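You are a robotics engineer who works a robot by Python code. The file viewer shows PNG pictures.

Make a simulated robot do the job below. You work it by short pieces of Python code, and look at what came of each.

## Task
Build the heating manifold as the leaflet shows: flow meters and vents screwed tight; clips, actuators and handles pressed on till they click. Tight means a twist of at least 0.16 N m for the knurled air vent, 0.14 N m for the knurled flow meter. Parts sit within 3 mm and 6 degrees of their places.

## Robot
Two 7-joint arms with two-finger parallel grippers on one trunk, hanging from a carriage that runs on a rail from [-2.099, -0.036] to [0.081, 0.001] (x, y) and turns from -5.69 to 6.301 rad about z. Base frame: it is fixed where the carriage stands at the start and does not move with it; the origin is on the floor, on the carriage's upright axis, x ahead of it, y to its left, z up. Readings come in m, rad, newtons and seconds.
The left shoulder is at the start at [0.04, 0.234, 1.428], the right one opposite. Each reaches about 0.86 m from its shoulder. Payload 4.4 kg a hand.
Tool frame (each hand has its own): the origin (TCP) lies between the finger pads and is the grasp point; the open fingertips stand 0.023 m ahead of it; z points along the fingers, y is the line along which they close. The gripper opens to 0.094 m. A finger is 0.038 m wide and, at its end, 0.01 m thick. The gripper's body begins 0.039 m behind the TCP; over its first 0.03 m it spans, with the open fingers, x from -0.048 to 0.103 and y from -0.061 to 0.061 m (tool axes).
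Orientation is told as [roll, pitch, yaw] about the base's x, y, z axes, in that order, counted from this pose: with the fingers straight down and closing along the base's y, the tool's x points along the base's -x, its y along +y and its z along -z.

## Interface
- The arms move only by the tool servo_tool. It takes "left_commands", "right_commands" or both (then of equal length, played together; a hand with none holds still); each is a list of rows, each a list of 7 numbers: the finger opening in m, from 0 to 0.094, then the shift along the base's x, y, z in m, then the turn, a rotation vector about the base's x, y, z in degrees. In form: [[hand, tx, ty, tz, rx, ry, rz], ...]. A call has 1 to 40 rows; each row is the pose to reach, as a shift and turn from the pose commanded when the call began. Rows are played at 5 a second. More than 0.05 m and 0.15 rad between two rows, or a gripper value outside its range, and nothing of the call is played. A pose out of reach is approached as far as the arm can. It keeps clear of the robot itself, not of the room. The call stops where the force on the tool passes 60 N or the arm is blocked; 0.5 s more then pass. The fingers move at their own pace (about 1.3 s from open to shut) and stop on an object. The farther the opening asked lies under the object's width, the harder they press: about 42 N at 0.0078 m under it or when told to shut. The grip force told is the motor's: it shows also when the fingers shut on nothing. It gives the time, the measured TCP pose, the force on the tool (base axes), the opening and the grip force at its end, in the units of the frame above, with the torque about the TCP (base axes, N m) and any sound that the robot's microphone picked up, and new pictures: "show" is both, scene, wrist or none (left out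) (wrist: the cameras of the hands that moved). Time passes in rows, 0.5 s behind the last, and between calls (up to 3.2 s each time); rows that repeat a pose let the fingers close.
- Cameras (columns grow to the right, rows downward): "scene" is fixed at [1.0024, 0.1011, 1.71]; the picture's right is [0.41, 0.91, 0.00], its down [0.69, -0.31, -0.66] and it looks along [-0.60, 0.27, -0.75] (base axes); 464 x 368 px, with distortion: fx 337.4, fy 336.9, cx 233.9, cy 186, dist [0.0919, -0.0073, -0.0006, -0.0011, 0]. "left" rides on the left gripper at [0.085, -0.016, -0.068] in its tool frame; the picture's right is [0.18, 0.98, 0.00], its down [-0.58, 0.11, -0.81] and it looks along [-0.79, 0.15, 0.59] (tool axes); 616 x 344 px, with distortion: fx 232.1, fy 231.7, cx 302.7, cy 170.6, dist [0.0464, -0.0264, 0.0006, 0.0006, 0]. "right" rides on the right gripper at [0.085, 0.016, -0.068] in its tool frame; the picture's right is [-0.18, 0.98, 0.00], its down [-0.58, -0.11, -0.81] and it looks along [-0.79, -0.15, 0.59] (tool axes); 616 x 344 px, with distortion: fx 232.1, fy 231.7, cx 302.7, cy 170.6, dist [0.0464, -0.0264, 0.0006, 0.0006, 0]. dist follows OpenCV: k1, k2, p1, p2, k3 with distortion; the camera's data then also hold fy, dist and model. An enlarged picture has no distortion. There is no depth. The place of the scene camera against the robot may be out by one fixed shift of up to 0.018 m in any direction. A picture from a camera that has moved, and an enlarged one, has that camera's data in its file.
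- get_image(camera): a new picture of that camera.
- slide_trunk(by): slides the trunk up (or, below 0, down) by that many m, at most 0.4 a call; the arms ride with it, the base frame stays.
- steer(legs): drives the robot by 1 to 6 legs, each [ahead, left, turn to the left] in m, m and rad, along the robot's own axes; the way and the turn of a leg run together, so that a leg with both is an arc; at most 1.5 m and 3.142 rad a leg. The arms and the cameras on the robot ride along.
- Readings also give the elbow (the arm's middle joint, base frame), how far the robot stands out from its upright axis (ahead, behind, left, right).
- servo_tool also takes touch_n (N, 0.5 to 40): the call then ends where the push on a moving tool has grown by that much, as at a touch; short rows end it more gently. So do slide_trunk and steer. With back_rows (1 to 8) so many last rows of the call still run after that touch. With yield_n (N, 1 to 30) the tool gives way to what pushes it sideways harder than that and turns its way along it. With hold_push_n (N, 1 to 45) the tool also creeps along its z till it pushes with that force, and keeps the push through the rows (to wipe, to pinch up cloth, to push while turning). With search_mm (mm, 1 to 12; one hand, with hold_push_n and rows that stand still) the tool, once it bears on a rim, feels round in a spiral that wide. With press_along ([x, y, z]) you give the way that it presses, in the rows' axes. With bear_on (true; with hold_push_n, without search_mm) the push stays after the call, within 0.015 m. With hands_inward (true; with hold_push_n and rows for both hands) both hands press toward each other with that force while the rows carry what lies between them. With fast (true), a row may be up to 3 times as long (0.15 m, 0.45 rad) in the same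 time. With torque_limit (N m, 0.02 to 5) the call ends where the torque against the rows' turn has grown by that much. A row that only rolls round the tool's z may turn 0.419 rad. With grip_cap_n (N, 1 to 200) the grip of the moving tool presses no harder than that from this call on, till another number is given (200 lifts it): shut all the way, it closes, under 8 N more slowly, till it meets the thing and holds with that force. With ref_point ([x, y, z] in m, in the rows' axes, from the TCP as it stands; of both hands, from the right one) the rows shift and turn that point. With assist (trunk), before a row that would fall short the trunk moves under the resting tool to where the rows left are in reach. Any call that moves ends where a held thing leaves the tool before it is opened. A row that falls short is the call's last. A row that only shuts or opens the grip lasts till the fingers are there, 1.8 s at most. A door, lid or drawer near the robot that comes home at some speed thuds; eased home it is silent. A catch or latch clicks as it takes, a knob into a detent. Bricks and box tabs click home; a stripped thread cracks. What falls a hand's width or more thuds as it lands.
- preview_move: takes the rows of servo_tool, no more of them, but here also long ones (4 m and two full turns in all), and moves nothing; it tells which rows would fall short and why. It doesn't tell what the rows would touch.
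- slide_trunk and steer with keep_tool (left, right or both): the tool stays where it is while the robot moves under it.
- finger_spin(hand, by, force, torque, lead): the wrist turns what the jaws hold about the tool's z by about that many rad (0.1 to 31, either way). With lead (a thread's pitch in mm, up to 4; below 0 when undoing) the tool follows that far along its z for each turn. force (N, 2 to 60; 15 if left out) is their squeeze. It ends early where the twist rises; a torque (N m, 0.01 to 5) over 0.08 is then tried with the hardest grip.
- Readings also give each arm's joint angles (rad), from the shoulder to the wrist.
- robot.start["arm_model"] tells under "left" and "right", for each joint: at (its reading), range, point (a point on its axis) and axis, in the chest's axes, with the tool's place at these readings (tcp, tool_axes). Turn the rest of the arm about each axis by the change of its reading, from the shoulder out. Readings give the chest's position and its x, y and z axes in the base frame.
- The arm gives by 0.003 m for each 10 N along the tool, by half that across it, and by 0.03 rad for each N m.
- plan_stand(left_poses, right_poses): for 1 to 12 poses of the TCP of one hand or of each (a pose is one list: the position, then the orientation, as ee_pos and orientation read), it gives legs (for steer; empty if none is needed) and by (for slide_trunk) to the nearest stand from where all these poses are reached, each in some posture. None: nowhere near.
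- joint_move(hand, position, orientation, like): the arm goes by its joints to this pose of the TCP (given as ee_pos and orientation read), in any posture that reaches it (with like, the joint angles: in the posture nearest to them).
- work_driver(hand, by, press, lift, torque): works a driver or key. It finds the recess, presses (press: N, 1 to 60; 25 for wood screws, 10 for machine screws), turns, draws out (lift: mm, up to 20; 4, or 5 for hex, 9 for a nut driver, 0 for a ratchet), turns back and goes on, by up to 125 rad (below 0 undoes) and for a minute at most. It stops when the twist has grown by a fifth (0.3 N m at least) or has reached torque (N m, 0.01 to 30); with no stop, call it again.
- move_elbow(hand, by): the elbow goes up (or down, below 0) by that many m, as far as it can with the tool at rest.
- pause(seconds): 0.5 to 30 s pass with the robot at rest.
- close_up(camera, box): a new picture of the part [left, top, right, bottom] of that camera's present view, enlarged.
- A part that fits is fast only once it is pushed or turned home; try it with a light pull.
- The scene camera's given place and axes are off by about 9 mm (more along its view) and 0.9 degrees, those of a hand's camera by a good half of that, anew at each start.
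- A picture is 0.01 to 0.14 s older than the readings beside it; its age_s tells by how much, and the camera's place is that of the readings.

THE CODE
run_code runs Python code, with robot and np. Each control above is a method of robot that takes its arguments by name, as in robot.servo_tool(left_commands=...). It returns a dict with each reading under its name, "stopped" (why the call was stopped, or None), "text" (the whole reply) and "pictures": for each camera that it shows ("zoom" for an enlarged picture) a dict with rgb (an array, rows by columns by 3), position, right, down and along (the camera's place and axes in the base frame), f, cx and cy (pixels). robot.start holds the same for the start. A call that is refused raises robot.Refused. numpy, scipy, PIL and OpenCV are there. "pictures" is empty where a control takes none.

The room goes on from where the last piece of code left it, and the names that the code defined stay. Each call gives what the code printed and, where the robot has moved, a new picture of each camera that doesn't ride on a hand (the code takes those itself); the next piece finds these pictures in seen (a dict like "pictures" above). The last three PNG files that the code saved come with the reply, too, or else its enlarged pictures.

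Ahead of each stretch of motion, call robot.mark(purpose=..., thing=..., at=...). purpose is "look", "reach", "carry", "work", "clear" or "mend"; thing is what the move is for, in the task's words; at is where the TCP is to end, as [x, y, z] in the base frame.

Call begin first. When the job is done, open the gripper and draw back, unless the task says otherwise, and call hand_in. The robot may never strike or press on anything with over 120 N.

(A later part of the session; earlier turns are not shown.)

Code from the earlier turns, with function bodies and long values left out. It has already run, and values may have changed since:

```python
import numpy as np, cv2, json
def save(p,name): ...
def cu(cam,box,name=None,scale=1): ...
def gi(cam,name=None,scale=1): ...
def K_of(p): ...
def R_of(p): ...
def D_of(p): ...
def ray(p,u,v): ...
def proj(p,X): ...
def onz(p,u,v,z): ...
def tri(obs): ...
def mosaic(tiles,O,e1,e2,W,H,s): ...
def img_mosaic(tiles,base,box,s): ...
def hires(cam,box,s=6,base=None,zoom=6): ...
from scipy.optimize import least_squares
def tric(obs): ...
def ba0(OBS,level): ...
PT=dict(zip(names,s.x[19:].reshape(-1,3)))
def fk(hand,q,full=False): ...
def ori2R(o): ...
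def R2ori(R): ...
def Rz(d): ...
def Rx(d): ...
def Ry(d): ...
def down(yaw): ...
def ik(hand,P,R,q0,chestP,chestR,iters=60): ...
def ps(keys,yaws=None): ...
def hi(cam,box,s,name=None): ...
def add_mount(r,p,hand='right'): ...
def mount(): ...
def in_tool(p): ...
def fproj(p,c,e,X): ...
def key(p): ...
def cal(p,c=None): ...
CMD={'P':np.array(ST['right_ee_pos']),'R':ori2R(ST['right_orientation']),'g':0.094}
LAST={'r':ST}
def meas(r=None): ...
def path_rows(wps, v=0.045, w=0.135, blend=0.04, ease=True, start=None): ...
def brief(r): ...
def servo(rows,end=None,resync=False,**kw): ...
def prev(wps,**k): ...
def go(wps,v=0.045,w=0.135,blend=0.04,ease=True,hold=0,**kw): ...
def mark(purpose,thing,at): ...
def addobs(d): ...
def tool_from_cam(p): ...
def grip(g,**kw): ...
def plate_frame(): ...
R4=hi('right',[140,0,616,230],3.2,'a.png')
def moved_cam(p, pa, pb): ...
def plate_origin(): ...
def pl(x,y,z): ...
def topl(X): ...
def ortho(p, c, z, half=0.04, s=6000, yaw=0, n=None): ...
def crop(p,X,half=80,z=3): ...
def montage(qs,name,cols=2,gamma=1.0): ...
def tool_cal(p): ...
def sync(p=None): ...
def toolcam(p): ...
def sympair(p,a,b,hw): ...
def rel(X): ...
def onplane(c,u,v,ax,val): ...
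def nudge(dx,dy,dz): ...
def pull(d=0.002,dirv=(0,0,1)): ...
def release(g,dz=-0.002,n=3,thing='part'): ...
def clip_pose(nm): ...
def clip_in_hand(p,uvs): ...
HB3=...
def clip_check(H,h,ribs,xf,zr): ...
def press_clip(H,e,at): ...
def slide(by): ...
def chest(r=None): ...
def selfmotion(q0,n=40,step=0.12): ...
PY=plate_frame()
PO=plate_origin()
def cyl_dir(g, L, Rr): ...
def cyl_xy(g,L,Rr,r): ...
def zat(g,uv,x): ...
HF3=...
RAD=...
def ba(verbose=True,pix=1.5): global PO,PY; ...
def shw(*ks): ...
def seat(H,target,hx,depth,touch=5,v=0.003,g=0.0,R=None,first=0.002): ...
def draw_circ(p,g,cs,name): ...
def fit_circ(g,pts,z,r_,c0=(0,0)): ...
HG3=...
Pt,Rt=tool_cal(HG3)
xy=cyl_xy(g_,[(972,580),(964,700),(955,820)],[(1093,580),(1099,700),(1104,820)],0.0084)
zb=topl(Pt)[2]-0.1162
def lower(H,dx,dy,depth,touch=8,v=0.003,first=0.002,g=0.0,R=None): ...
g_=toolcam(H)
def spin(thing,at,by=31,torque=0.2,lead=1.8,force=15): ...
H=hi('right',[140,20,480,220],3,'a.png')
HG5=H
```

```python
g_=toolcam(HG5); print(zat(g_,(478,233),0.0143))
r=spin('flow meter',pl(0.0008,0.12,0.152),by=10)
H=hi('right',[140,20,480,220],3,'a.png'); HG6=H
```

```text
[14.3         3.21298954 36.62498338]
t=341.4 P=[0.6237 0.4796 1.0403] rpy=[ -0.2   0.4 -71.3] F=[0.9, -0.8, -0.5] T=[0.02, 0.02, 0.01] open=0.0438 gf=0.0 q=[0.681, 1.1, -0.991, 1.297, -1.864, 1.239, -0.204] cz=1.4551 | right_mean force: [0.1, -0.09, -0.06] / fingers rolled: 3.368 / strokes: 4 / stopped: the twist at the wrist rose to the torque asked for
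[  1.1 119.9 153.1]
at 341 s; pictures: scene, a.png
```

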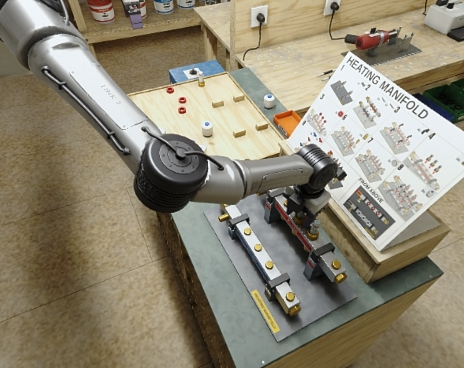

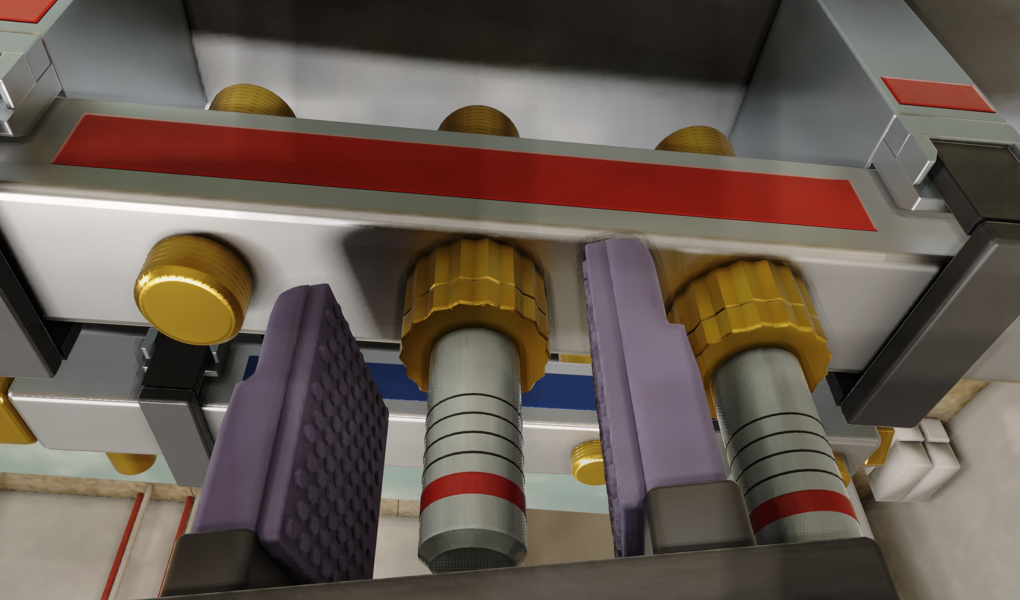

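```python
def steer(legs,**k):
    r=robot.steer(legs=legs,**k); LAST['r']=r; brief(r); print(r['robot x, y, heading']); sync(); return r
P=CMD['P']; g=np.array([PT['fm1'][0],PT['fm1'][1],0.889+0.0325])
wp=[([P[0],P[1],1.115],None,0.046),([0.42,0.46,1.11],down(-35),0.05),([g[0]+0.36,g[1],1.02],down(PY),None)]
rr=prev(wp)
if 'every row is in reach' in rr['text']:
    mark('clear','flow meter',[P[0],P[1],1.115])
    mark('reach','flow meter',g)
    r=go(wp,blend=0.025)
    r=steer([[0,0.36,0]])
    wp=[([g[0],g[1],0.97],down(PY),None),(g,None,None)]
    rr=prev(wp)
    if 'every row is in reach' in rr['text']:
        r=go(wp,v=0.03,blend=0.015)
        H=hi('right',[200,40,400,220],5,'a.png'); add_mount(r,H); HH=H
```

```text
15 every row is in reach
t=344.9 P=[0.1329 0.5232 1.0217] rpy=[-0.1 -0.3  3.6] F=[-0.5, 0.2, 0.2] T=[-0.02, 0.0, 0.0] open=0.0498 gf=0.0 q=[0.911, 0.3, -1.332, 1.368, -2.19, 1.47, -0.614] cz=1.4551 | right joints allow a turn about the tool's z of: [4.014, -2.443]
   off cmd mm [-1.5 -1.6  1.7] deg [-0.04 -0.29  0.14]
t=347.3 P=[-0.2272  0.5182  1.0217] rpy=[-0.1 -0.3  3.6] F=[-0.7, -0.1, 0.6] T=[-0.02, 0.01, 0.02] open=0.0498 gf=0.0 q=[0.909, 0.302, -1.33, 1.37, -2.19, 1.47, -0.613] cz=1.4552 | 
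[-0.2857, -0.0042, 1.564]
5 every row is in reach
t=349.0 P=[-0.2252  0.5237  0.9212] rpy=[0.1 0.1 3.5] F=[-1.4, -0.5, -0.2] T=[-0.05, 0.0, 0.02] open=0.0498 gf=0.1 q=[0.829, 0.192, -1.377, 1.037, -2.229, 1.239, -0.75] cz=1.4545 | right joints allow a turn about the tool's z of: [4.014, -2.269]
   off cmd mm [ 0.4 -1.1 -0.3] deg [0.05 0.06 0.08]
at 349 s; pictures: scene, a.png
```

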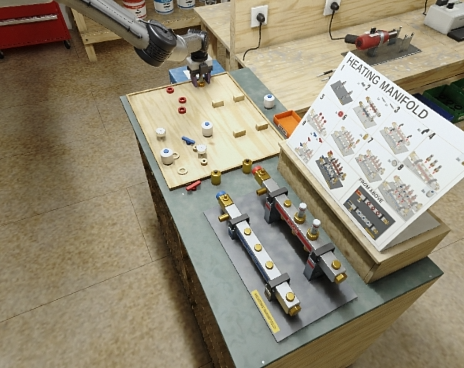

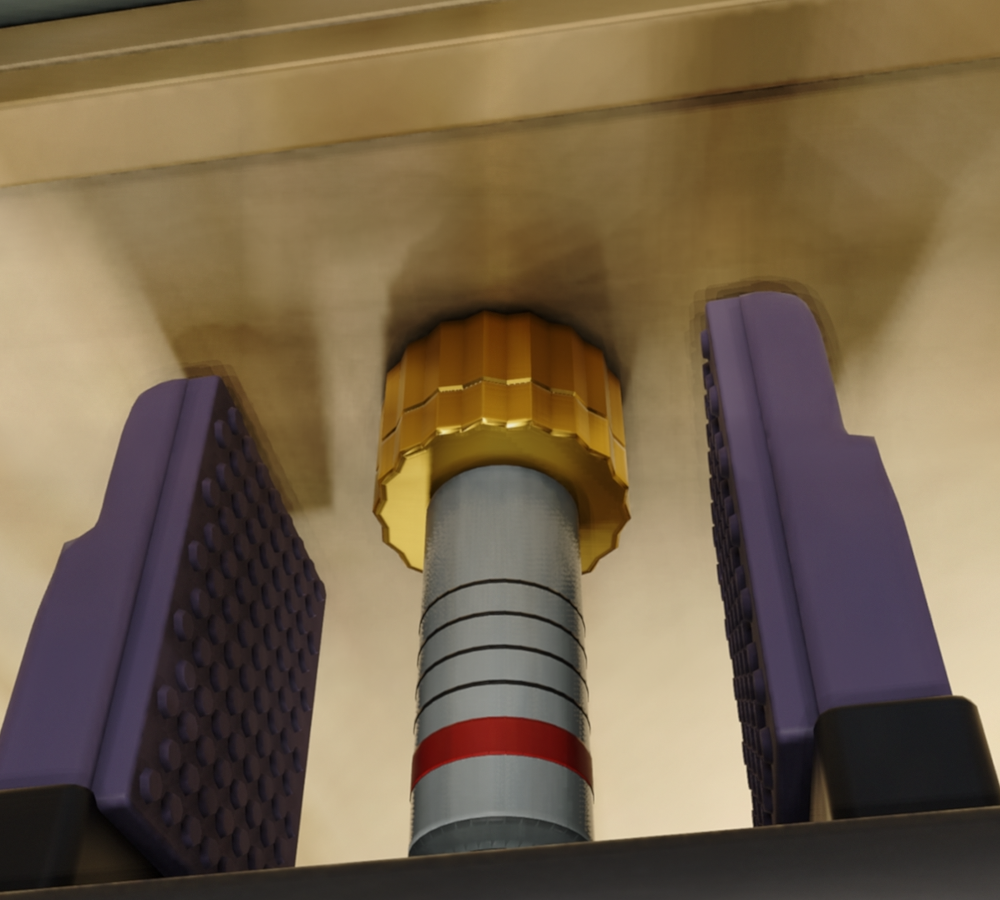

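```python
g_=toolcam(HH)
xy=cyl_xy(g_,[(428,520),(419,680),(409,835)],[(578,520),(587,680),(595,825)],0.0084); print(xy)
print(zat(g_,(490,309),0.0143+xy[0][0]))
Pt,Rt=tool_from_cam(HH); e=Rt.T@(PT['fm1']-(Pt+meas()[0])/2); print((e*1000).round(1))
sync(HH); d=CMD['R']@[0.6*xy[0][0]+0.4*e[0],xy[0][1],0]; print(d)
r=servo([[0,*d,0,0,0]]); sync()
t=pl(-0.054,0.12,0.126+0.032+0.007)
if r['right_opening']>0.02:
    mark('carry','flow meter',t-[0,0,0.008])
    r=go([(CMD['P']+[0,0,0.05],None,0.0),(CMD['P']+[0.04,-0.02,0.11],None,0.0)])
    r=steer([[0,-0.36,0]])
    wp=[([0.40,0.475,1.10],None,0.0),([t[0]-0.002,t[1],1.10],down(PY),None),(t,None,None)]
    rr=prev(wp)
    if 'every row is in reach' in rr['text']:
        r=go(wp,blend=0.03)
        H=hi('right',[40,0,440,220],4,'b.png'); add_mount(r,H); HH3=H
```

```text
(array([-3.71781310e-05,  1.19459791e-03]), array([15.57, 15.63, 15.74]), array([5.58, 5.54, 5.53]))
[14.26282187  2.45981166 33.18846241]
[  0.1   1.1 -28.4]
[-1.03864523e-04  1.19046187e-03  9.47724982e-07]
t=350.4 P=[-0.2266  0.5254  0.9234] rpy=[0.  0.1 3.6] F=[0.7, 0.5, 1.7] T=[-0.01, 0.0, 0.03] open=0.0278 gf=42.2 q=[0.831, 0.188, -1.377, 1.031, -2.227, 1.239, -0.754] cz=1.4545 | right joints allow a turn about the tool's z of: [4.014, -2.269]
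   off cmd mm [-1.1  0.5  2.1] deg [-0.05  0.04  0.02]
t=351.8 P=[-0.1829  0.5048  1.0309] rpy=[-0.1  0.1  3.4] F=[0.4, 0.3, -0.9] T=[0.01, -0.01, 0.01] open=0.0278 gf=41.8 q=[0.894, 0.429, -1.316, 1.504, -2.173, 1.477, -0.613] cz=1.4548 | right joints allow a turn about the tool's z of: [4.014, -2.443]
   off cmd mm [ 3.7 -0.6 -2.5] deg [-0.06 -0.   -0.11]
t=354.3 P=[0.1762 0.5115 1.0301] rpy=[0.  0.1 3.7] F=[-0.4, 0.2, 0.2] T=[0.0, 0.0, 0.04] open=0.0278 gf=41.7 q=[0.894, 0.428, -1.316, 1.503, -2.173, 1.477, -0.613] cz=1.4551 | 
[0.0744, 0.0059, 1.569]
12 every row is in reach
t=357.7 P=[0.5679 0.4752 1.0524] rpy=[0.  0.1 3.7] F=[0.7, 0.2, 0.0] T=[-0.02, 0.03, 0.0] open=0.0278 gf=42.2 q=[0.791, 1.14, -1.18, 1.487, -1.857, 1.22, -1.302] cz=1.4551 | right joints allow a turn about the tool's z of: [4.363, -1.745]
   off cmd mm [-0.7 -1.2  0.2] deg [-0.01  0.11  0.31]
at 358 s; pictures: scene, b.png
```

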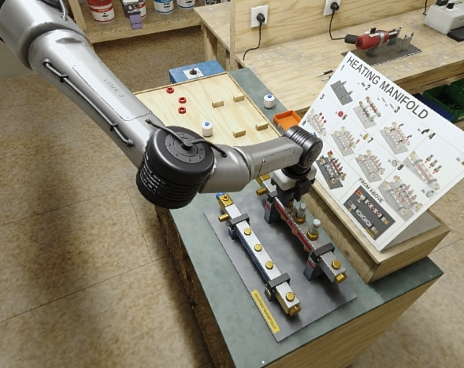

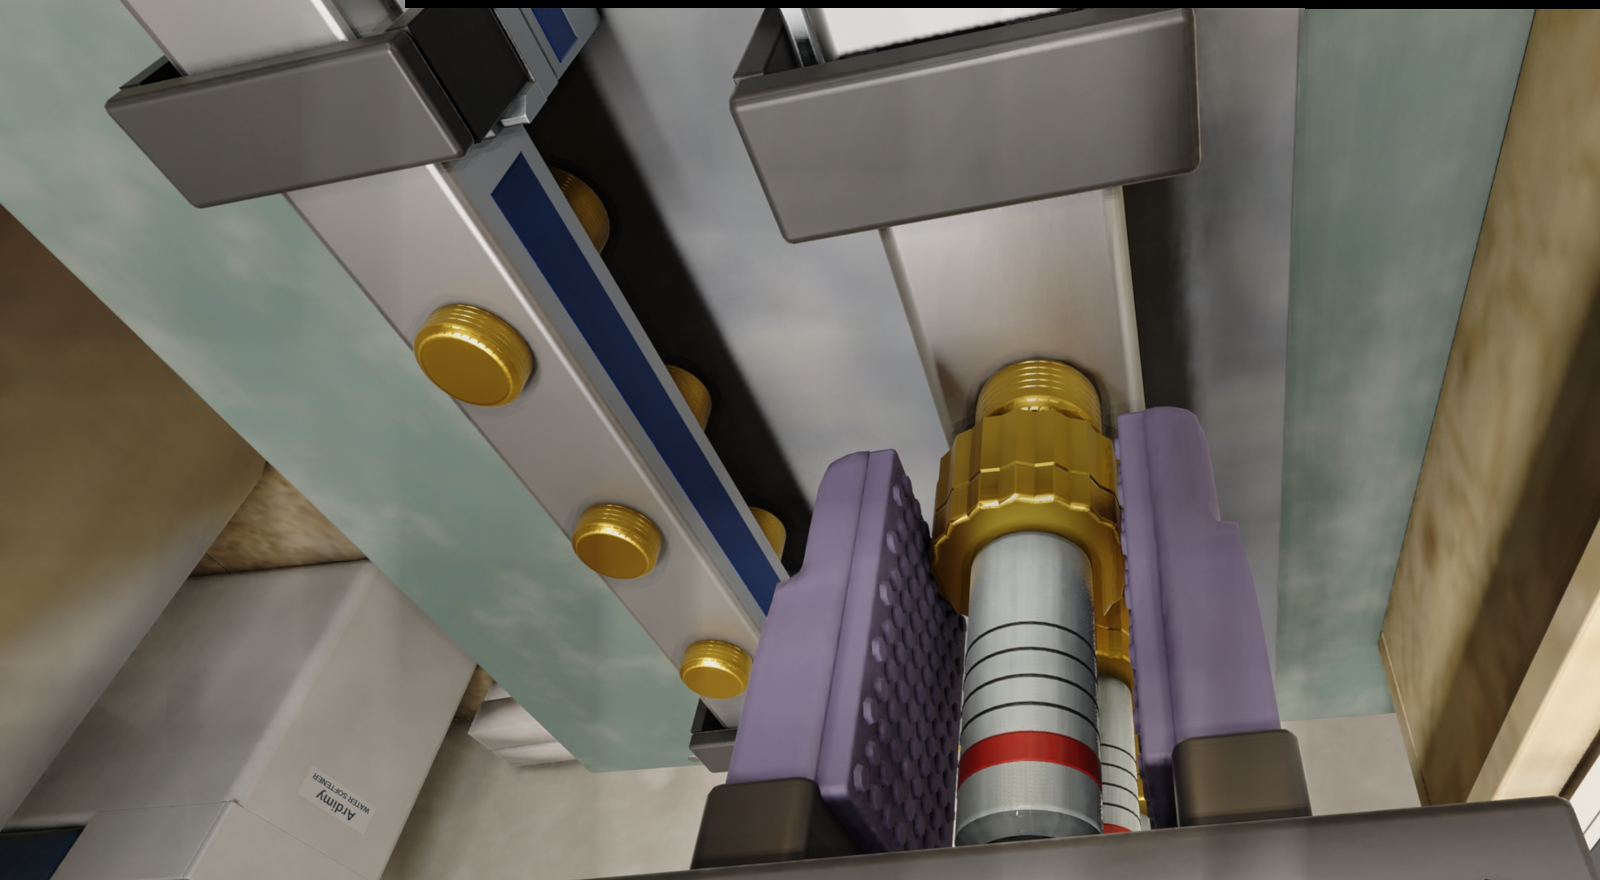

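```python
addobs({'Bp1':[(HH3,468,367)],'Bp2':[(HH3,613,553)],'Bp3':[(HH3,714,680)],'tabc2':[(HH3,593,772),(HG3,527,717),(HF3,428,660),(HB3,350,615)],'standc':[(HH3,1378,643),(HG3,1399,552),(HF3,1405,447),(HB3,1446,362),(R4,1126,565)]})
s=ba(); shw('Rp1','tabc2','standc')
Pt,Rt=tool_cal(HH3); print('tool',(topl(Pt)*1000).round(1),(topl(meas()[0])*1000).round(1),np.degrees(R2ori(Rt)).round(2))
g_=toolcam(HH3)
xy=cyl_xy(g_,[(971,580),(963,700),(955,820)],[(1092,580),(1098,700),(1103,820)],0.0084); print(xy)
print(zat(g_,(1020,410),0.0143+xy[0][0]))
zb=topl(Pt)[2]-0.1162
c,_=fit_circ(g_,[(1037,360),(1000,370),(980,393),(1073,369),(1095,392)],zb,0.0103); ex=Rt.T@(pl(-0.0539,0.12,0.1162)-Pt)*1000
print(zb,c,_,'expected',ex.round(1))
e=(c+ex[:2])/2/1000-[0.5*xy[0][0],0]
print(e)
if np.abs(e).max()<0.004:
    r=lower(HH3,-e[0],e[1],0.017,first=0.002)
    H=hi('right',[220,60,380,200],4); g_=toolcam(H)
    draw_circ(H,g_,[((0,0,topl(meas()[0])[2]-0.1162),0.0103,(255,0,0)),((0.000,0,0.0330),0.0143,(0,255,0))],'a.png')
```

```text
right [  0.6  -1.1 -10.3] [-0.02  0.56  0.03] cost 109.6 rms 0.86 PY 3.42 PO [0.6296 0.3599 0.8871]
  big standc right 1405 447 [-0.8  5.5]
{'Rp1': [-53.8, 120.0, 125.8], 'tabc2': [219.2, -165.4, -7.3], 'standc': [180.7, 223.1, -7.7]}
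tool [-53.6 118.9 166. ] [-54.8 118.8 165.3] [-0.06  0.03  3.84]
(array([ 0.00049228, -0.000206  ]), array([16.49, 16.55, 16.6 ]), array([6.45, 6.39, 6.41]))
[14.792279    0.88805694 32.24597974]
0.04980527669806778 [0.02 0.54] [ 0.07  0.07 -0.19  0.04 -0.18] expected [ 0.3  1.2 49.8]
[-7.76742937e-05  8.58939056e-04]
t=359.5 P=[0.5692 0.4752 1.0455] rpy=[-0.1  0.2  3.7] F=[-1.8, -1.7, -0.7] T=[-0.05, 0.07, 0.03] open=0.0278 gf=42.4 q=[0.784, 1.126, -1.182, 1.468, -1.861, 1.21, -1.307] cz=1.4552 | right joints allow a turn about the tool's z of: [4.363, -1.745] / stopped in row 7 (right hand): the force on the tool changed by as much as was asked; the commanded pose now lies on the row's line, as far along as the tool got
   off cmd mm [0. 0. 0.] deg [0. 0. 0.]
[-53.5 118.7 158.4]
at 360 s; pictures: scene, a.png
```

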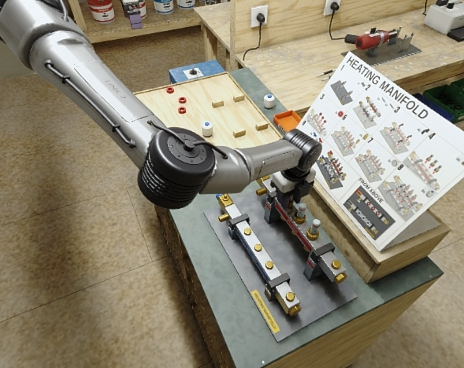

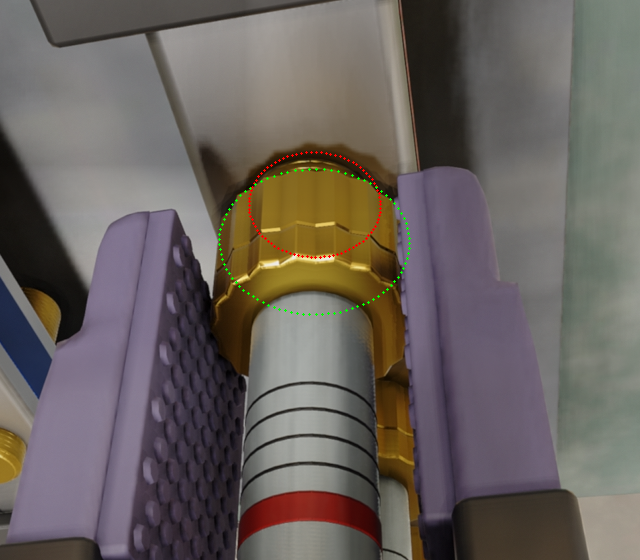

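```python
r=spin('flow meter',pl(-0.054,0.12,0.152),lead=1.5)
if not r['stopped'] and 'twist' not in r['text'] and 'pop' not in r['text']:
    r=spin('flow meter',pl(-0.054,0.12,0.152),by=10,lead=1.5)
H=hi('right',[140,20,480,220],3,'a.png'); HH6=H
print(zat(toolcam(H),(478,240),0.0143))
```

```text
t=422.4 P=[0.5688 0.4769 1.0392] rpy=[  0.6   0.7 132.9] F=[0.8, -0.7, -0.9] T=[0.01, -0.01, -0.01] open=0.0438 gf=0.0 q=[0.471, 0.995, -0.67, 1.445, -2.063, 1.419, 2.628] cz=1.4551 | right_mean force: [-0.12, -0.17, -0.07] / fingers rolled: 19.722 / strokes: 7
[-53.8 120.4 152.1]
t=447.6 P=[0.5691 0.4757 1.0392] rpy=[7.000e-01 1.000e-01 1.784e+02] F=[0.2, 0.3, 0.0] T=[0.01, 0.03, 0.0] open=0.0438 gf=0.1 q=[0.52, 1.026, -0.763, 1.445, -2.021, 1.374, 1.855] cz=1.4551 | right_mean force: [0.32, 0.1, 0.01] / fingers rolled: 2.583 / strokes: 3 / stopped: the twist at the wrist rose to the torque asked for
[-53.5 119.2 152.1]
[14.3         3.21669325 34.52450362]
at 448 s; pictures: scene, a.png
```

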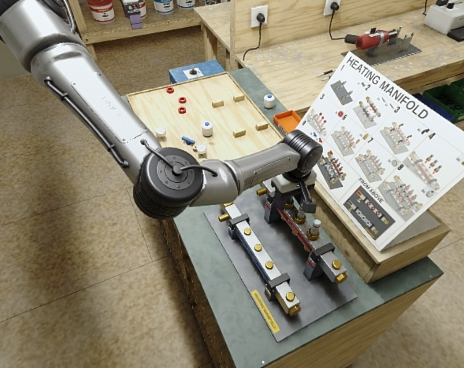

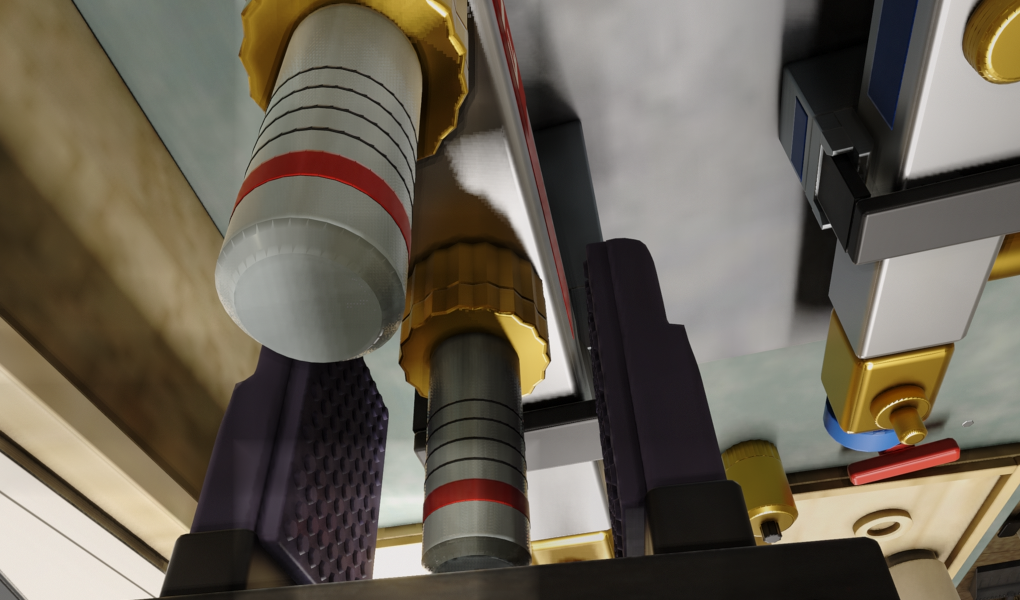

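```python
print(PT['ring1'],PT['ring2'],PT['ring3'])
P=CMD['P']; g=np.array([PT['ring3'][0],PT['ring3'][1],0.9150])
wp=[([P[0],P[1],1.115],None,0.046),([0.35,0.43,1.10],down(-95),0.05),([g[0]+0.02,g[1],1.0],down(-5),None),(g+[0,0,0.035],down(PY),None),(g,None,None)]
rr=prev(wp)
if 'every row is in reach' in rr['text']:
    mark('reach','red ring',g)
    r=go(wp,blend=0.025)
    H=hi('right',[200,40,400,220],5,'a.png'); add_mount(r,H); HR=H
    S13=hi('scene',[225,165,345,305],8,'b.png')
```

```text
[-0.23192949  0.38625566  0.90025719] [-0.14527452  0.41096768  0.90022842] [-0.08121078  0.3883295   0.90027097]
29 right hand would fall short: row 27, 28, 29 (row 27: the arm would meet the robot's body; short by 0.019 m and 2.705 rad; another posture of the arm reaches the last pose; with assist the robot looks for a place from which the rows are in reach)
at 448 s; pictures: scene
```

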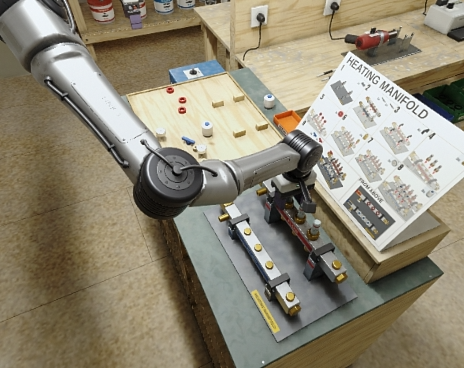

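```python
wp=[([P[0],P[1],1.115],None,0.046),([0.45,0.42,1.10],down(-110),0.05),([0.25,0.35,1.03],down(-45),None)]
rr=prev(wp)
if 'every row is in reach' in rr['text']:
    mark('reach','red ring',g)
    r=go(wp,blend=0.025)
    r=steer([[0,0,0.51]])
    wp=[([g[0]+0.005,g[1],0.98],down(PY),None),(g,None,None)]
    rr=prev(wp)
    if 'every row is in reach' in rr['text']:
        r=go(wp,blend=0.025,v=0.035)
        H=hi('right',[200,40,400,220],5,'a.png'); add_mount(r,H); HR=H
        S13=hi('scene',[225,165,345,305],8,'b.png')
```

```text
22 every row is in reach
t=452.5 P=[0.2502 0.3508 1.0283] rpy=[  0.2   0.  -44.7] F=[0.2, 0.4, -0.3] T=[-0.02, 0.01, -0.04] open=0.0495 gf=0.1 q=[0.602, 0.75, -1.25, 2.077, -2.349, 1.553, 0.426] cz=1.4562 | right joints allow a turn about the tool's z of: [3.142, -4.014]
   off cmd mm [ 0.2  0.8 -1.7] deg [ 0.12 -0.12  0.25]
t=454.1 P=[0.0597 0.3907 1.0285] rpy=[  0.1   0.  -16. ] F=[-0.5, -0.7, 0.1] T=[-0.01, -0.04, 0.05] open=0.0495 gf=0.0 q=[0.604, 0.75, -1.25, 2.075, -2.347, 1.555, 0.426] cz=1.4562 | 
[0.0736, 0.0016, 2.08]
7 every row is in reach
t=456.2 P=[-0.0795  0.3872  0.9148] rpy=[ 0.1 -0.1  3.4] F=[-1.5, -0.9, 0.8] T=[0.01, 0.01, 0.0] open=0.0495 gf=0.1 q=[0.67, 0.326, -1.405, 1.461, -2.407, 1.346, 0.033] cz=1.4562 | right joints allow a turn about the tool's z of: [3.316, -3.491]
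   off cmd mm [ 1.7 -1.1 -0.2] deg [ 0.06 -0.11  0.02]
at 456 s; pictures: scene, a.png, b.png
```

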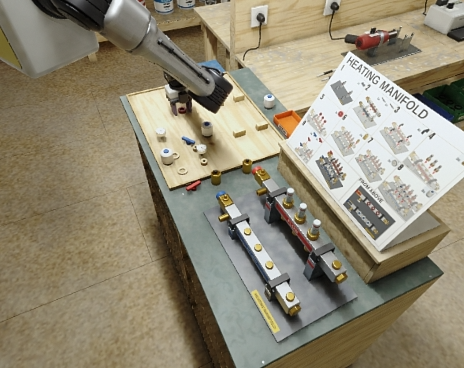

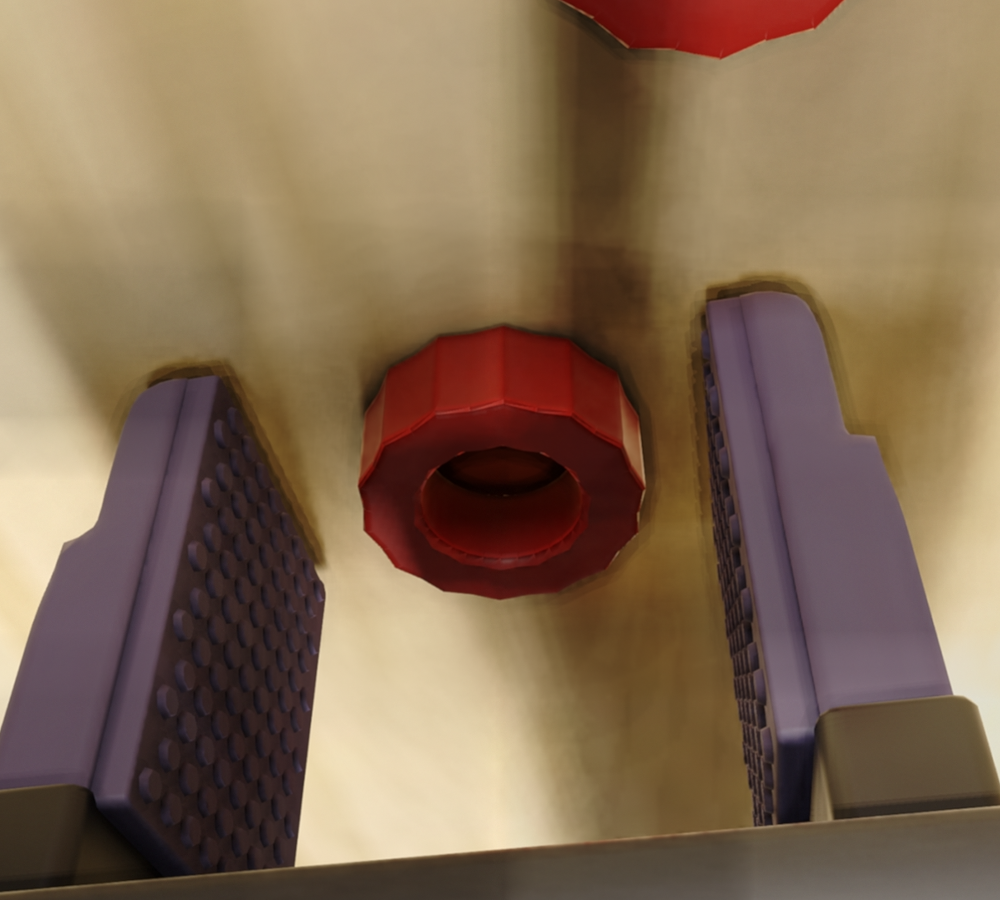

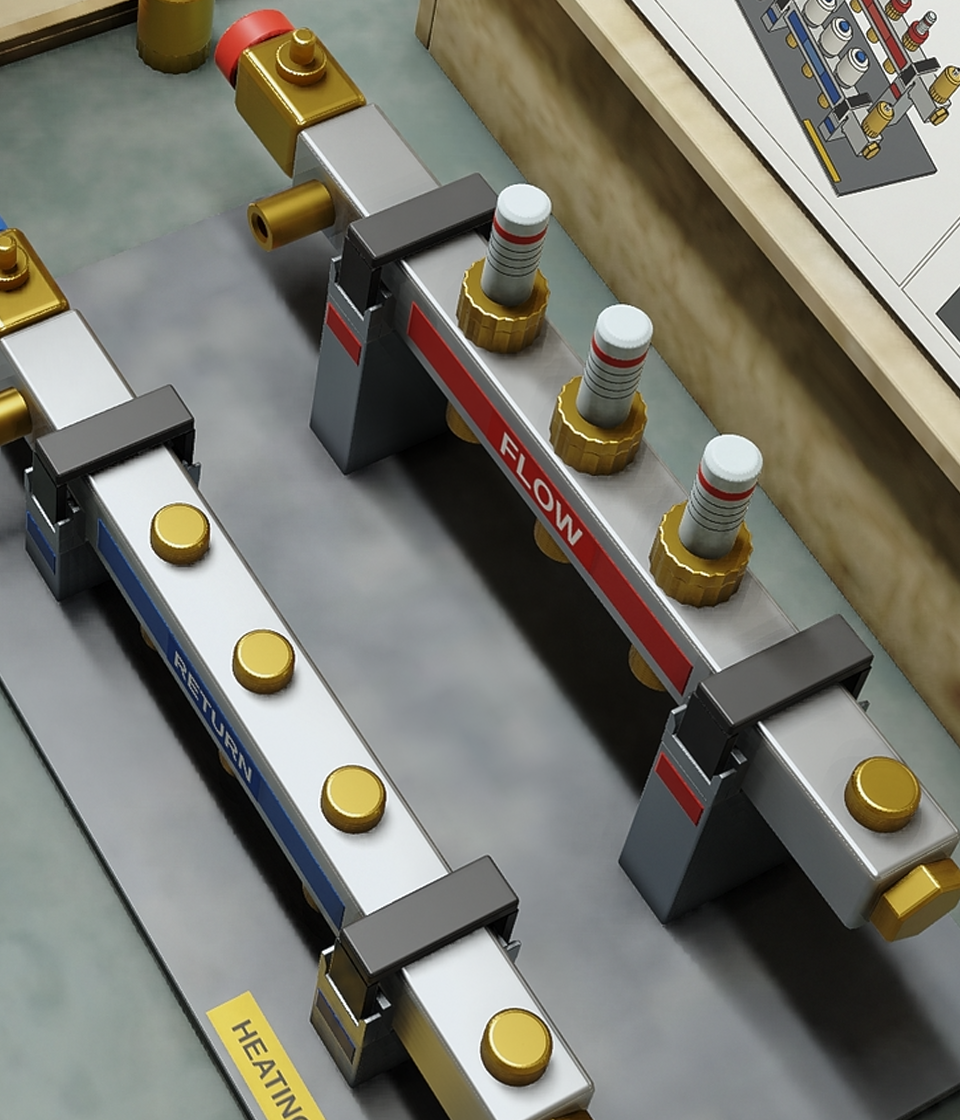

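```python
def fit_circ_r(g,pts,z):
    X=np.array([(g['position']+ray(g,*uv)*(z-g['position'][2])/ray(g,*uv)[2])[:2] for uv in pts])
    s=least_squares(lambda c:np.linalg.norm(X-c[:2],axis=1)-c[2],[*X.mean(0),0.01],x_scale=1e-3); return (s.x*1000).round(2)
g_=toolcam(HR); pts=[(504,404),(436,413),(383,446),(359,488),(364,530),(394,568),(441,590),(500,599),(561,591),(608,567),(640,531),(644,486),(620,446),(572,416)]
Pt,Rt=tool_from_cam(HR); zt=(Pt[2]+meas()[0][2])/2-PT['ring3'][2]
for z in (zt-0.001,zt,zt+0.001): print(round(z,4),fit_circ_r(g_,pts,z),fit_circ_r(g_,[(503,446),(415,505),(502,567),(588,505),(440,465),(565,465)],z))
print((Rt.T@(PT['ring3']-(Pt+meas()[0])/2)*1000).round(1))
for uv in ((525,202),(625,324),(734,455)): print((topl(onz(cal(S13),*uv,PO[2]+0.177))*1000).round(1))
c=fit_circ_r(g_,pts,zt)/1000
sync(HR); d=CMD['R']@[c[0],c[1],0]
r=servo([[0,*d,0,0,0]]); sync()
t=pl(0.0555,0.12,0.177+0.0255+0.007); P=CMD['P']
wp=[([P[0],P[1],1.02],None,0.0),([0.3,0.47,1.125],None,None),([t[0]-0.01,t[1],1.125],down(PY),None),(t,None,None)]
rr=prev(wp)
if 'every row is in reach' in rr['text'] and r['right_opening']>0.02:
    mark('carry','red ring',pl(0.0555,0.12,0.160))
    r=go(wp,blend=0.03)
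    H=hi('right',[40,0,440,220],4,'b.png'); add_mount(r,H); HR3=H
```

```text
0.0137 [ 2.52  1.57 15.49] [2.63 1.62 9.45]
0.0147 [ 1.48  1.38 15.67] [1.59 1.42 9.56]
0.0157 [ 0.43  1.18 15.84] [0.54 1.23 9.67]
[ 1.3  1.  14.7]
[-53.  120.3 177. ]
[  1.7 120.1 177. ]
[ 56.4 120.3 177. ]
t=457.2 P=[-0.0816  0.3897  0.9146] rpy=[ 0.  -0.1  3.6] F=[0.1, 0.5, 1.0] T=[0.02, 0.02, 0.01] open=0.0297 gf=42.7 q=[0.674, 0.321, -1.403, 1.452, -2.402, 1.346, 0.028] cz=1.4562 | right joints allow a turn about the tool's z of: [3.316, -3.491]
   off cmd mm [-0.1  1.  -0.4] deg [-0.01  0.01  0.09]
22 every row is in reach
t=462.0 P=[0.6776 0.4832 1.0965] rpy=[0.1 0.1 3.4] F=[1.0, -0.4, -0.6] T=[0.04, 0.01, 0.01] open=0.0297 gf=41.9 q=[0.667, 1.848, -1.71, 1.449, -1.011, 0.639, -1.833] cz=1.4556 | right joints allow a turn about the tool's z of: [6.109, -1.222]
   off cmd mm [-0.3  0.2 -0.1] deg [0.05 0.12 0.02]
at 462 s; pictures: scene, b.png
```

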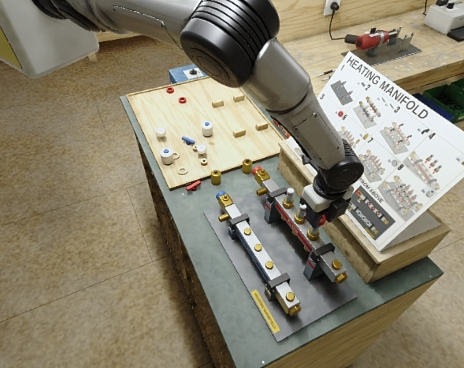

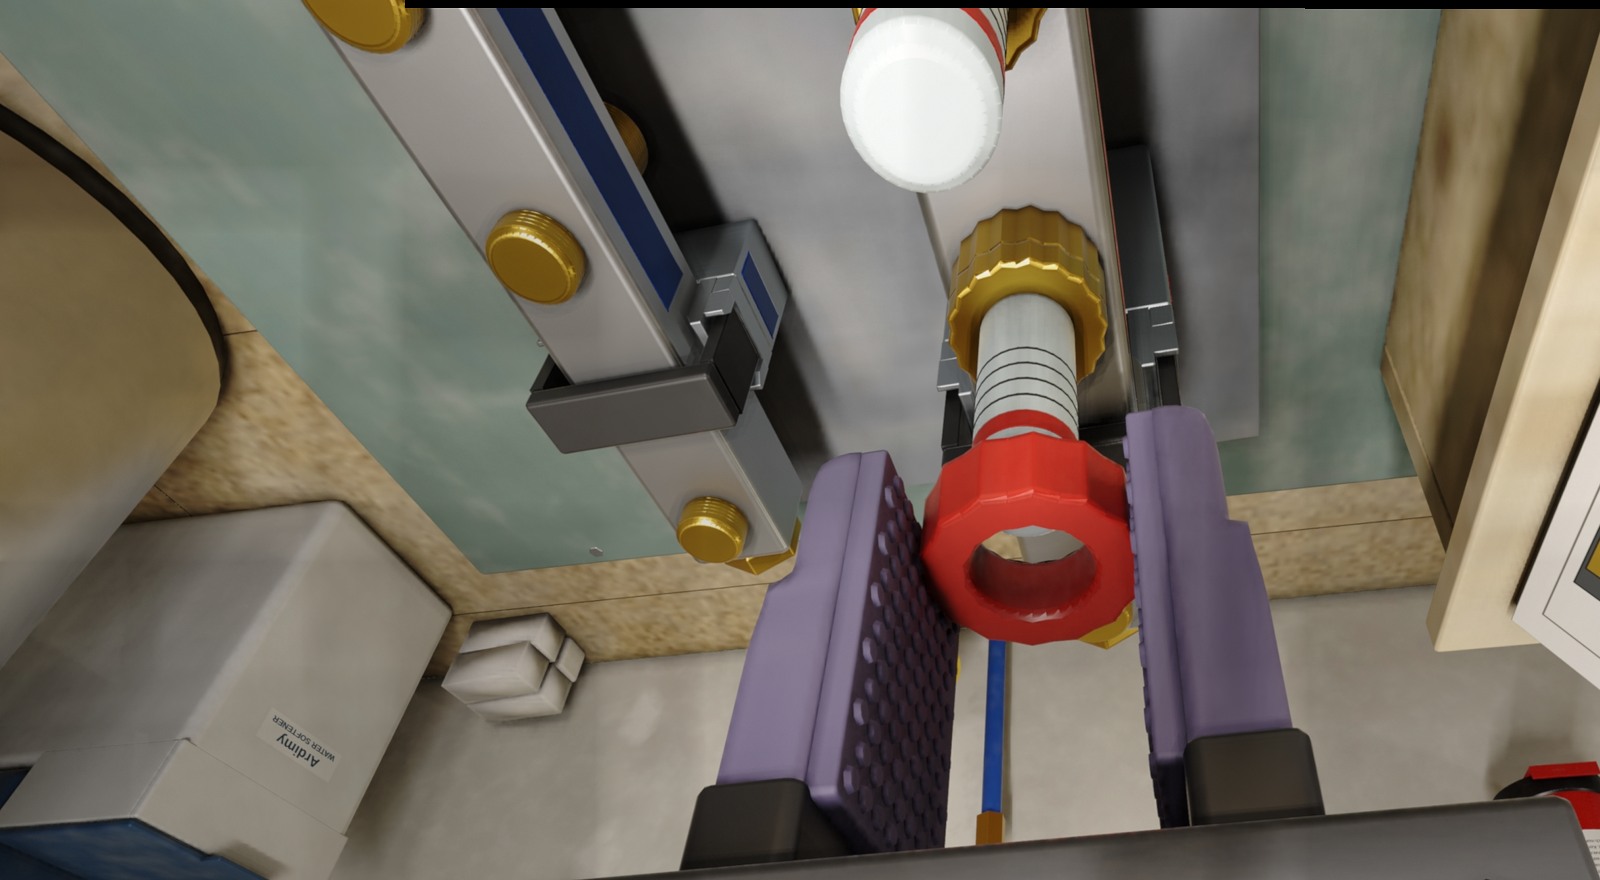

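```python
addobs({'Bp3':[(HR3,530,269)],'Bp4':[(HR3,709,541)],'B2c':[(HR3,756,219)],'B2sc':[(HR3,734,275)],'R2c':[(HR3,1148,144)],'R2sc':[(HR3,1168,303)],'P4':[(HR3,1259,436)],'tabc2':[(HR3,481,574)],'F2':[(HR3,921,120),(S13,625,324)]}); RAD['F2']=0.0065
s=ba(); shw('F2','Rp2','Rp3')
Pt,Rt=tool_cal(HR3); print('tool',(topl(Pt)*1000).round(1),(topl(meas()[0])*1000).round(1),np.degrees(R2ori(Rt)).round(2))
g_=toolcam(HR3)
c=fit_circ_r(g_,[(1032,492),(981,498),(941,524),(922,555),(927,592),(950,620),(987,637),(1033,645),(1080,638),(1116,620),(1120,522),(1084,498)],0.0147); print('ring',c)
print('tube',cyl_xy(g_,[(979,335),(974,420)],[(1075,335),(1079,420)],0.0084))
ex=Rt.T@(pl(0.0558,0.12,0.177)-Pt)*1000; print(ex)
```

```text
right [  0.5  -1.1 -10.3] [-0.    0.56  0.04] cost 113.6 rms 0.85 PY 3.42 PO [0.6297 0.3599 0.8871]
  big standc right 1405 447 [-0.9  5.5]
{'F2': [1.8, 119.7, 177.5], 'Rp2': [0.7, 119.5, 126.1], 'Rp3': [55.5, 120.1, 126.1]}
tool [ 54.8 121.3 208.5] [ 55.2 120.3 209.4] [0.06 0.09 3.4 ]
ring [ 0.41 -0.02 15.48]
tube (array([ 0.00042024, -0.00129489]), array([17.21, 17.13]), array([7.12, 7.03]))
[-1.03890835 -1.33878975 31.45195453]
at 462 s; pictures: none, as the robot has not moved
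```

```python
r=lower(HR3,0.001,-0.0013,0.054,touch=10,v=0.005,first=0.002)
H=hi('right',[220,60,380,220],4,'a.png')
```

```text
t=465.2 P=[0.6782 0.4827 1.0492] rpy=[0.1 0.  3.4] F=[-0.8, -0.3, 0.1] T=[-0.01, -0.01, 0.01] open=0.0297 gf=41.9 q=[0.667, 1.744, -1.805, 1.361, -0.922, 0.557, -1.899] cz=1.4555 | right joints allow a turn about the tool's z of: [5.934, -1.222] / stopped in row 13 (right hand): the force on the tool changed by as much as was asked; the commanded pose now lies on the row's line, as far along as the tool got
   off cmd mm [0. 0. 0.] deg [0. 0. 0.]
[ 55.7 119.7 162.1]
at 465 s; pictures: scene, a.png
```

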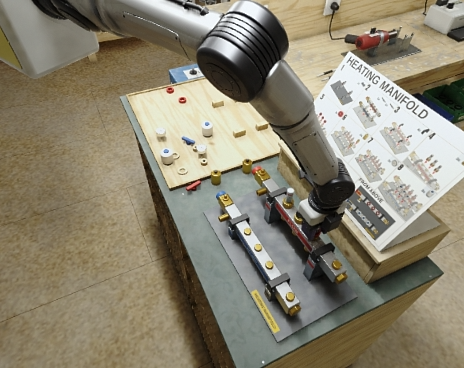

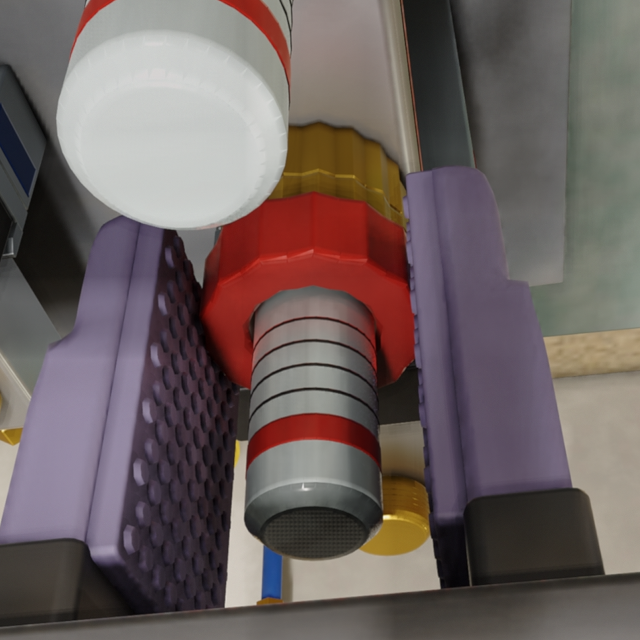

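```python
def ring_reach(name):
    global g
    P=CMD['P']; g=np.array([PT[name][0],PT[name][1],0.9150])
    wp=[([P[0],P[1],1.115],None,0.046),([0.35,0.46,1.11],None,0.05),([g[0]+0.015,g[1],1.0],down(PY),None),(g+[0,0,0.035],None,None),(g,None,None)]
    rr=prev(wp)
    if 'every row is in reach' in rr['text']:
        r=release(0.046,dz=0,thing='red ring')
        mark('reach','red ring',g)
        r=go(wp,blend=0.025)
        H=hi('right',[200,40,400,220],5,'a.png'); add_mount(r,H); return H
HR=ring_reach('ring2')
```

```text
24 every row is in reach
t=466.4 P=[0.6778 0.482  1.0495] rpy=[0.1 0.  3.4] F=[0.3, 0.3, -0.5] T=[-0.01, 0.02, -0.03] open=0.0457 gf=0.0 q=[0.665, 1.745, -1.805, 1.365, -0.923, 0.553, -1.897] cz=1.4556 | right_mean force: [0.4, -0.07, -0.04] / right joints allow a turn about the tool's z of: [5.934, -1.222]
   off cmd mm [-0.4 -0.7  0.3] deg [0. 0. 0.]
t=471.5 P=[-0.145   0.4082  0.9143] rpy=[ 0.1 -0.1  3.4] F=[-0.3, 0.1, 0.3] T=[0.04, -0.01, 0.03] open=0.0498 gf=0.1 q=[0.719, 0.15, -1.353, 1.194, -2.384, 1.325, -0.073] cz=1.4557 | right joints allow a turn about the tool's z of: [3.316, -3.142]
   off cmd mm [ 0.2 -2.7 -0.7] deg [ 0.12 -0.11  0.02]
at 472 s; pictures: scene, a.png
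```

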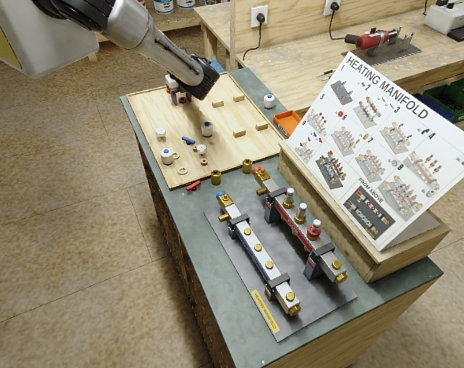

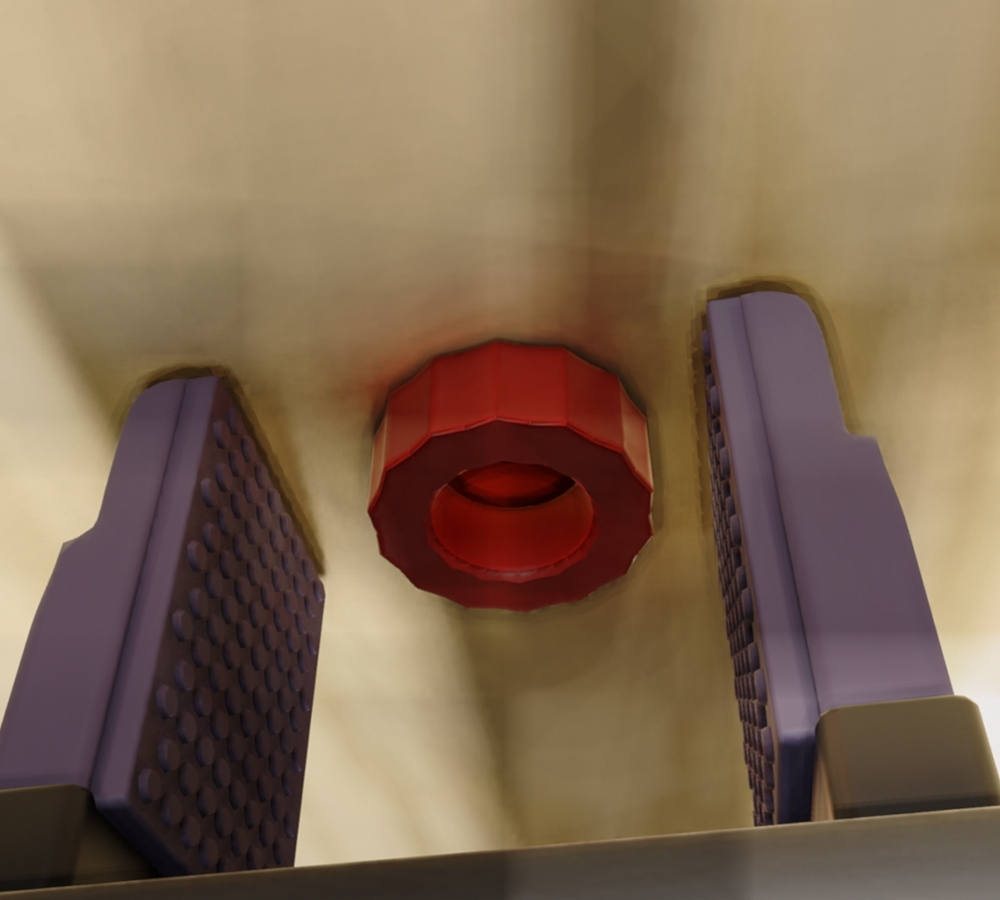

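```python
def ring_take(H,pts,name,x):
    g_=toolcam(H); Pt,Rt=tool_from_cam(H); zt=(Pt[2]+meas()[0][2])/2-PT[name][2]
    c=fit_circ_r(g_,pts,zt)/1000; print(zt,c*1000)
    sync(H); d=CMD['R']@[c[0],c[1],0]
    r=servo([[0,*d,0,0,0]]); sync()
    t=pl(x,0.12,0.177+0.0255+0.007); P=CMD['P']
    wp=[([P[0],P[1],1.02],None,0.0),([0.3,0.47,1.125],None,None),([t[0]-0.01,t[1],1.125],down(PY),None),(t,None,None)]
    rr=prev(wp)
    if 'every row is in reach' in rr['text'] and r['right_opening']>0.02:
        mark('carry','red ring',pl(x,0.12,0.161))
        r=go(wp,blend=0.03)
        H=hi('right',[100,0,400,200],4,'b.png'); add_mount(r,H); return H
HR4=ring_take(HR,[(497,420),(431,434),(385,470),(368,513),(381,556),(416,589),(468,607),(529,611),(586,598),(629,571),(652,534),(652,491),(622,454),(567,425)],'ring2',0.001)
```

```text
0.013142216340498503 [ 0.83  2.38 15.59]
t=472.6 P=[-0.1457  0.4125  0.9138] rpy=[ 0.1 -0.1  3.4] F=[0.4, 0.1, 0.3] T=[0.03, 0.01, 0.0] open=0.0299 gf=42.4 q=[0.723, 0.15, -1.351, 1.185, -2.379, 1.323, -0.08] cz=1.4557 | right joints allow a turn about the tool's z of: [3.316, -3.142]
   off cmd mm [0.3 1.7 0.5] deg [ 0.02  0.01 -0.02]
22 every row is in reach
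t=477.5 P=[0.6239 0.4803 1.0973] rpy=[ 0.1 -0.1  3.4] F=[-0.5, -0.4, 0.0] T=[0.04, 0.01, -0.06] open=0.0299 gf=42.6 q=[0.524, 1.876, -1.566, 1.635, -1.185, 0.576, -1.576] cz=1.4551 | right joints allow a turn about the tool's z of: [6.283, -1.396]
   off cmd mm [0.4 0.6 0.7] deg [ 0.12 -0.11  0.02]
at 477 s; pictures: scene, b.png
```

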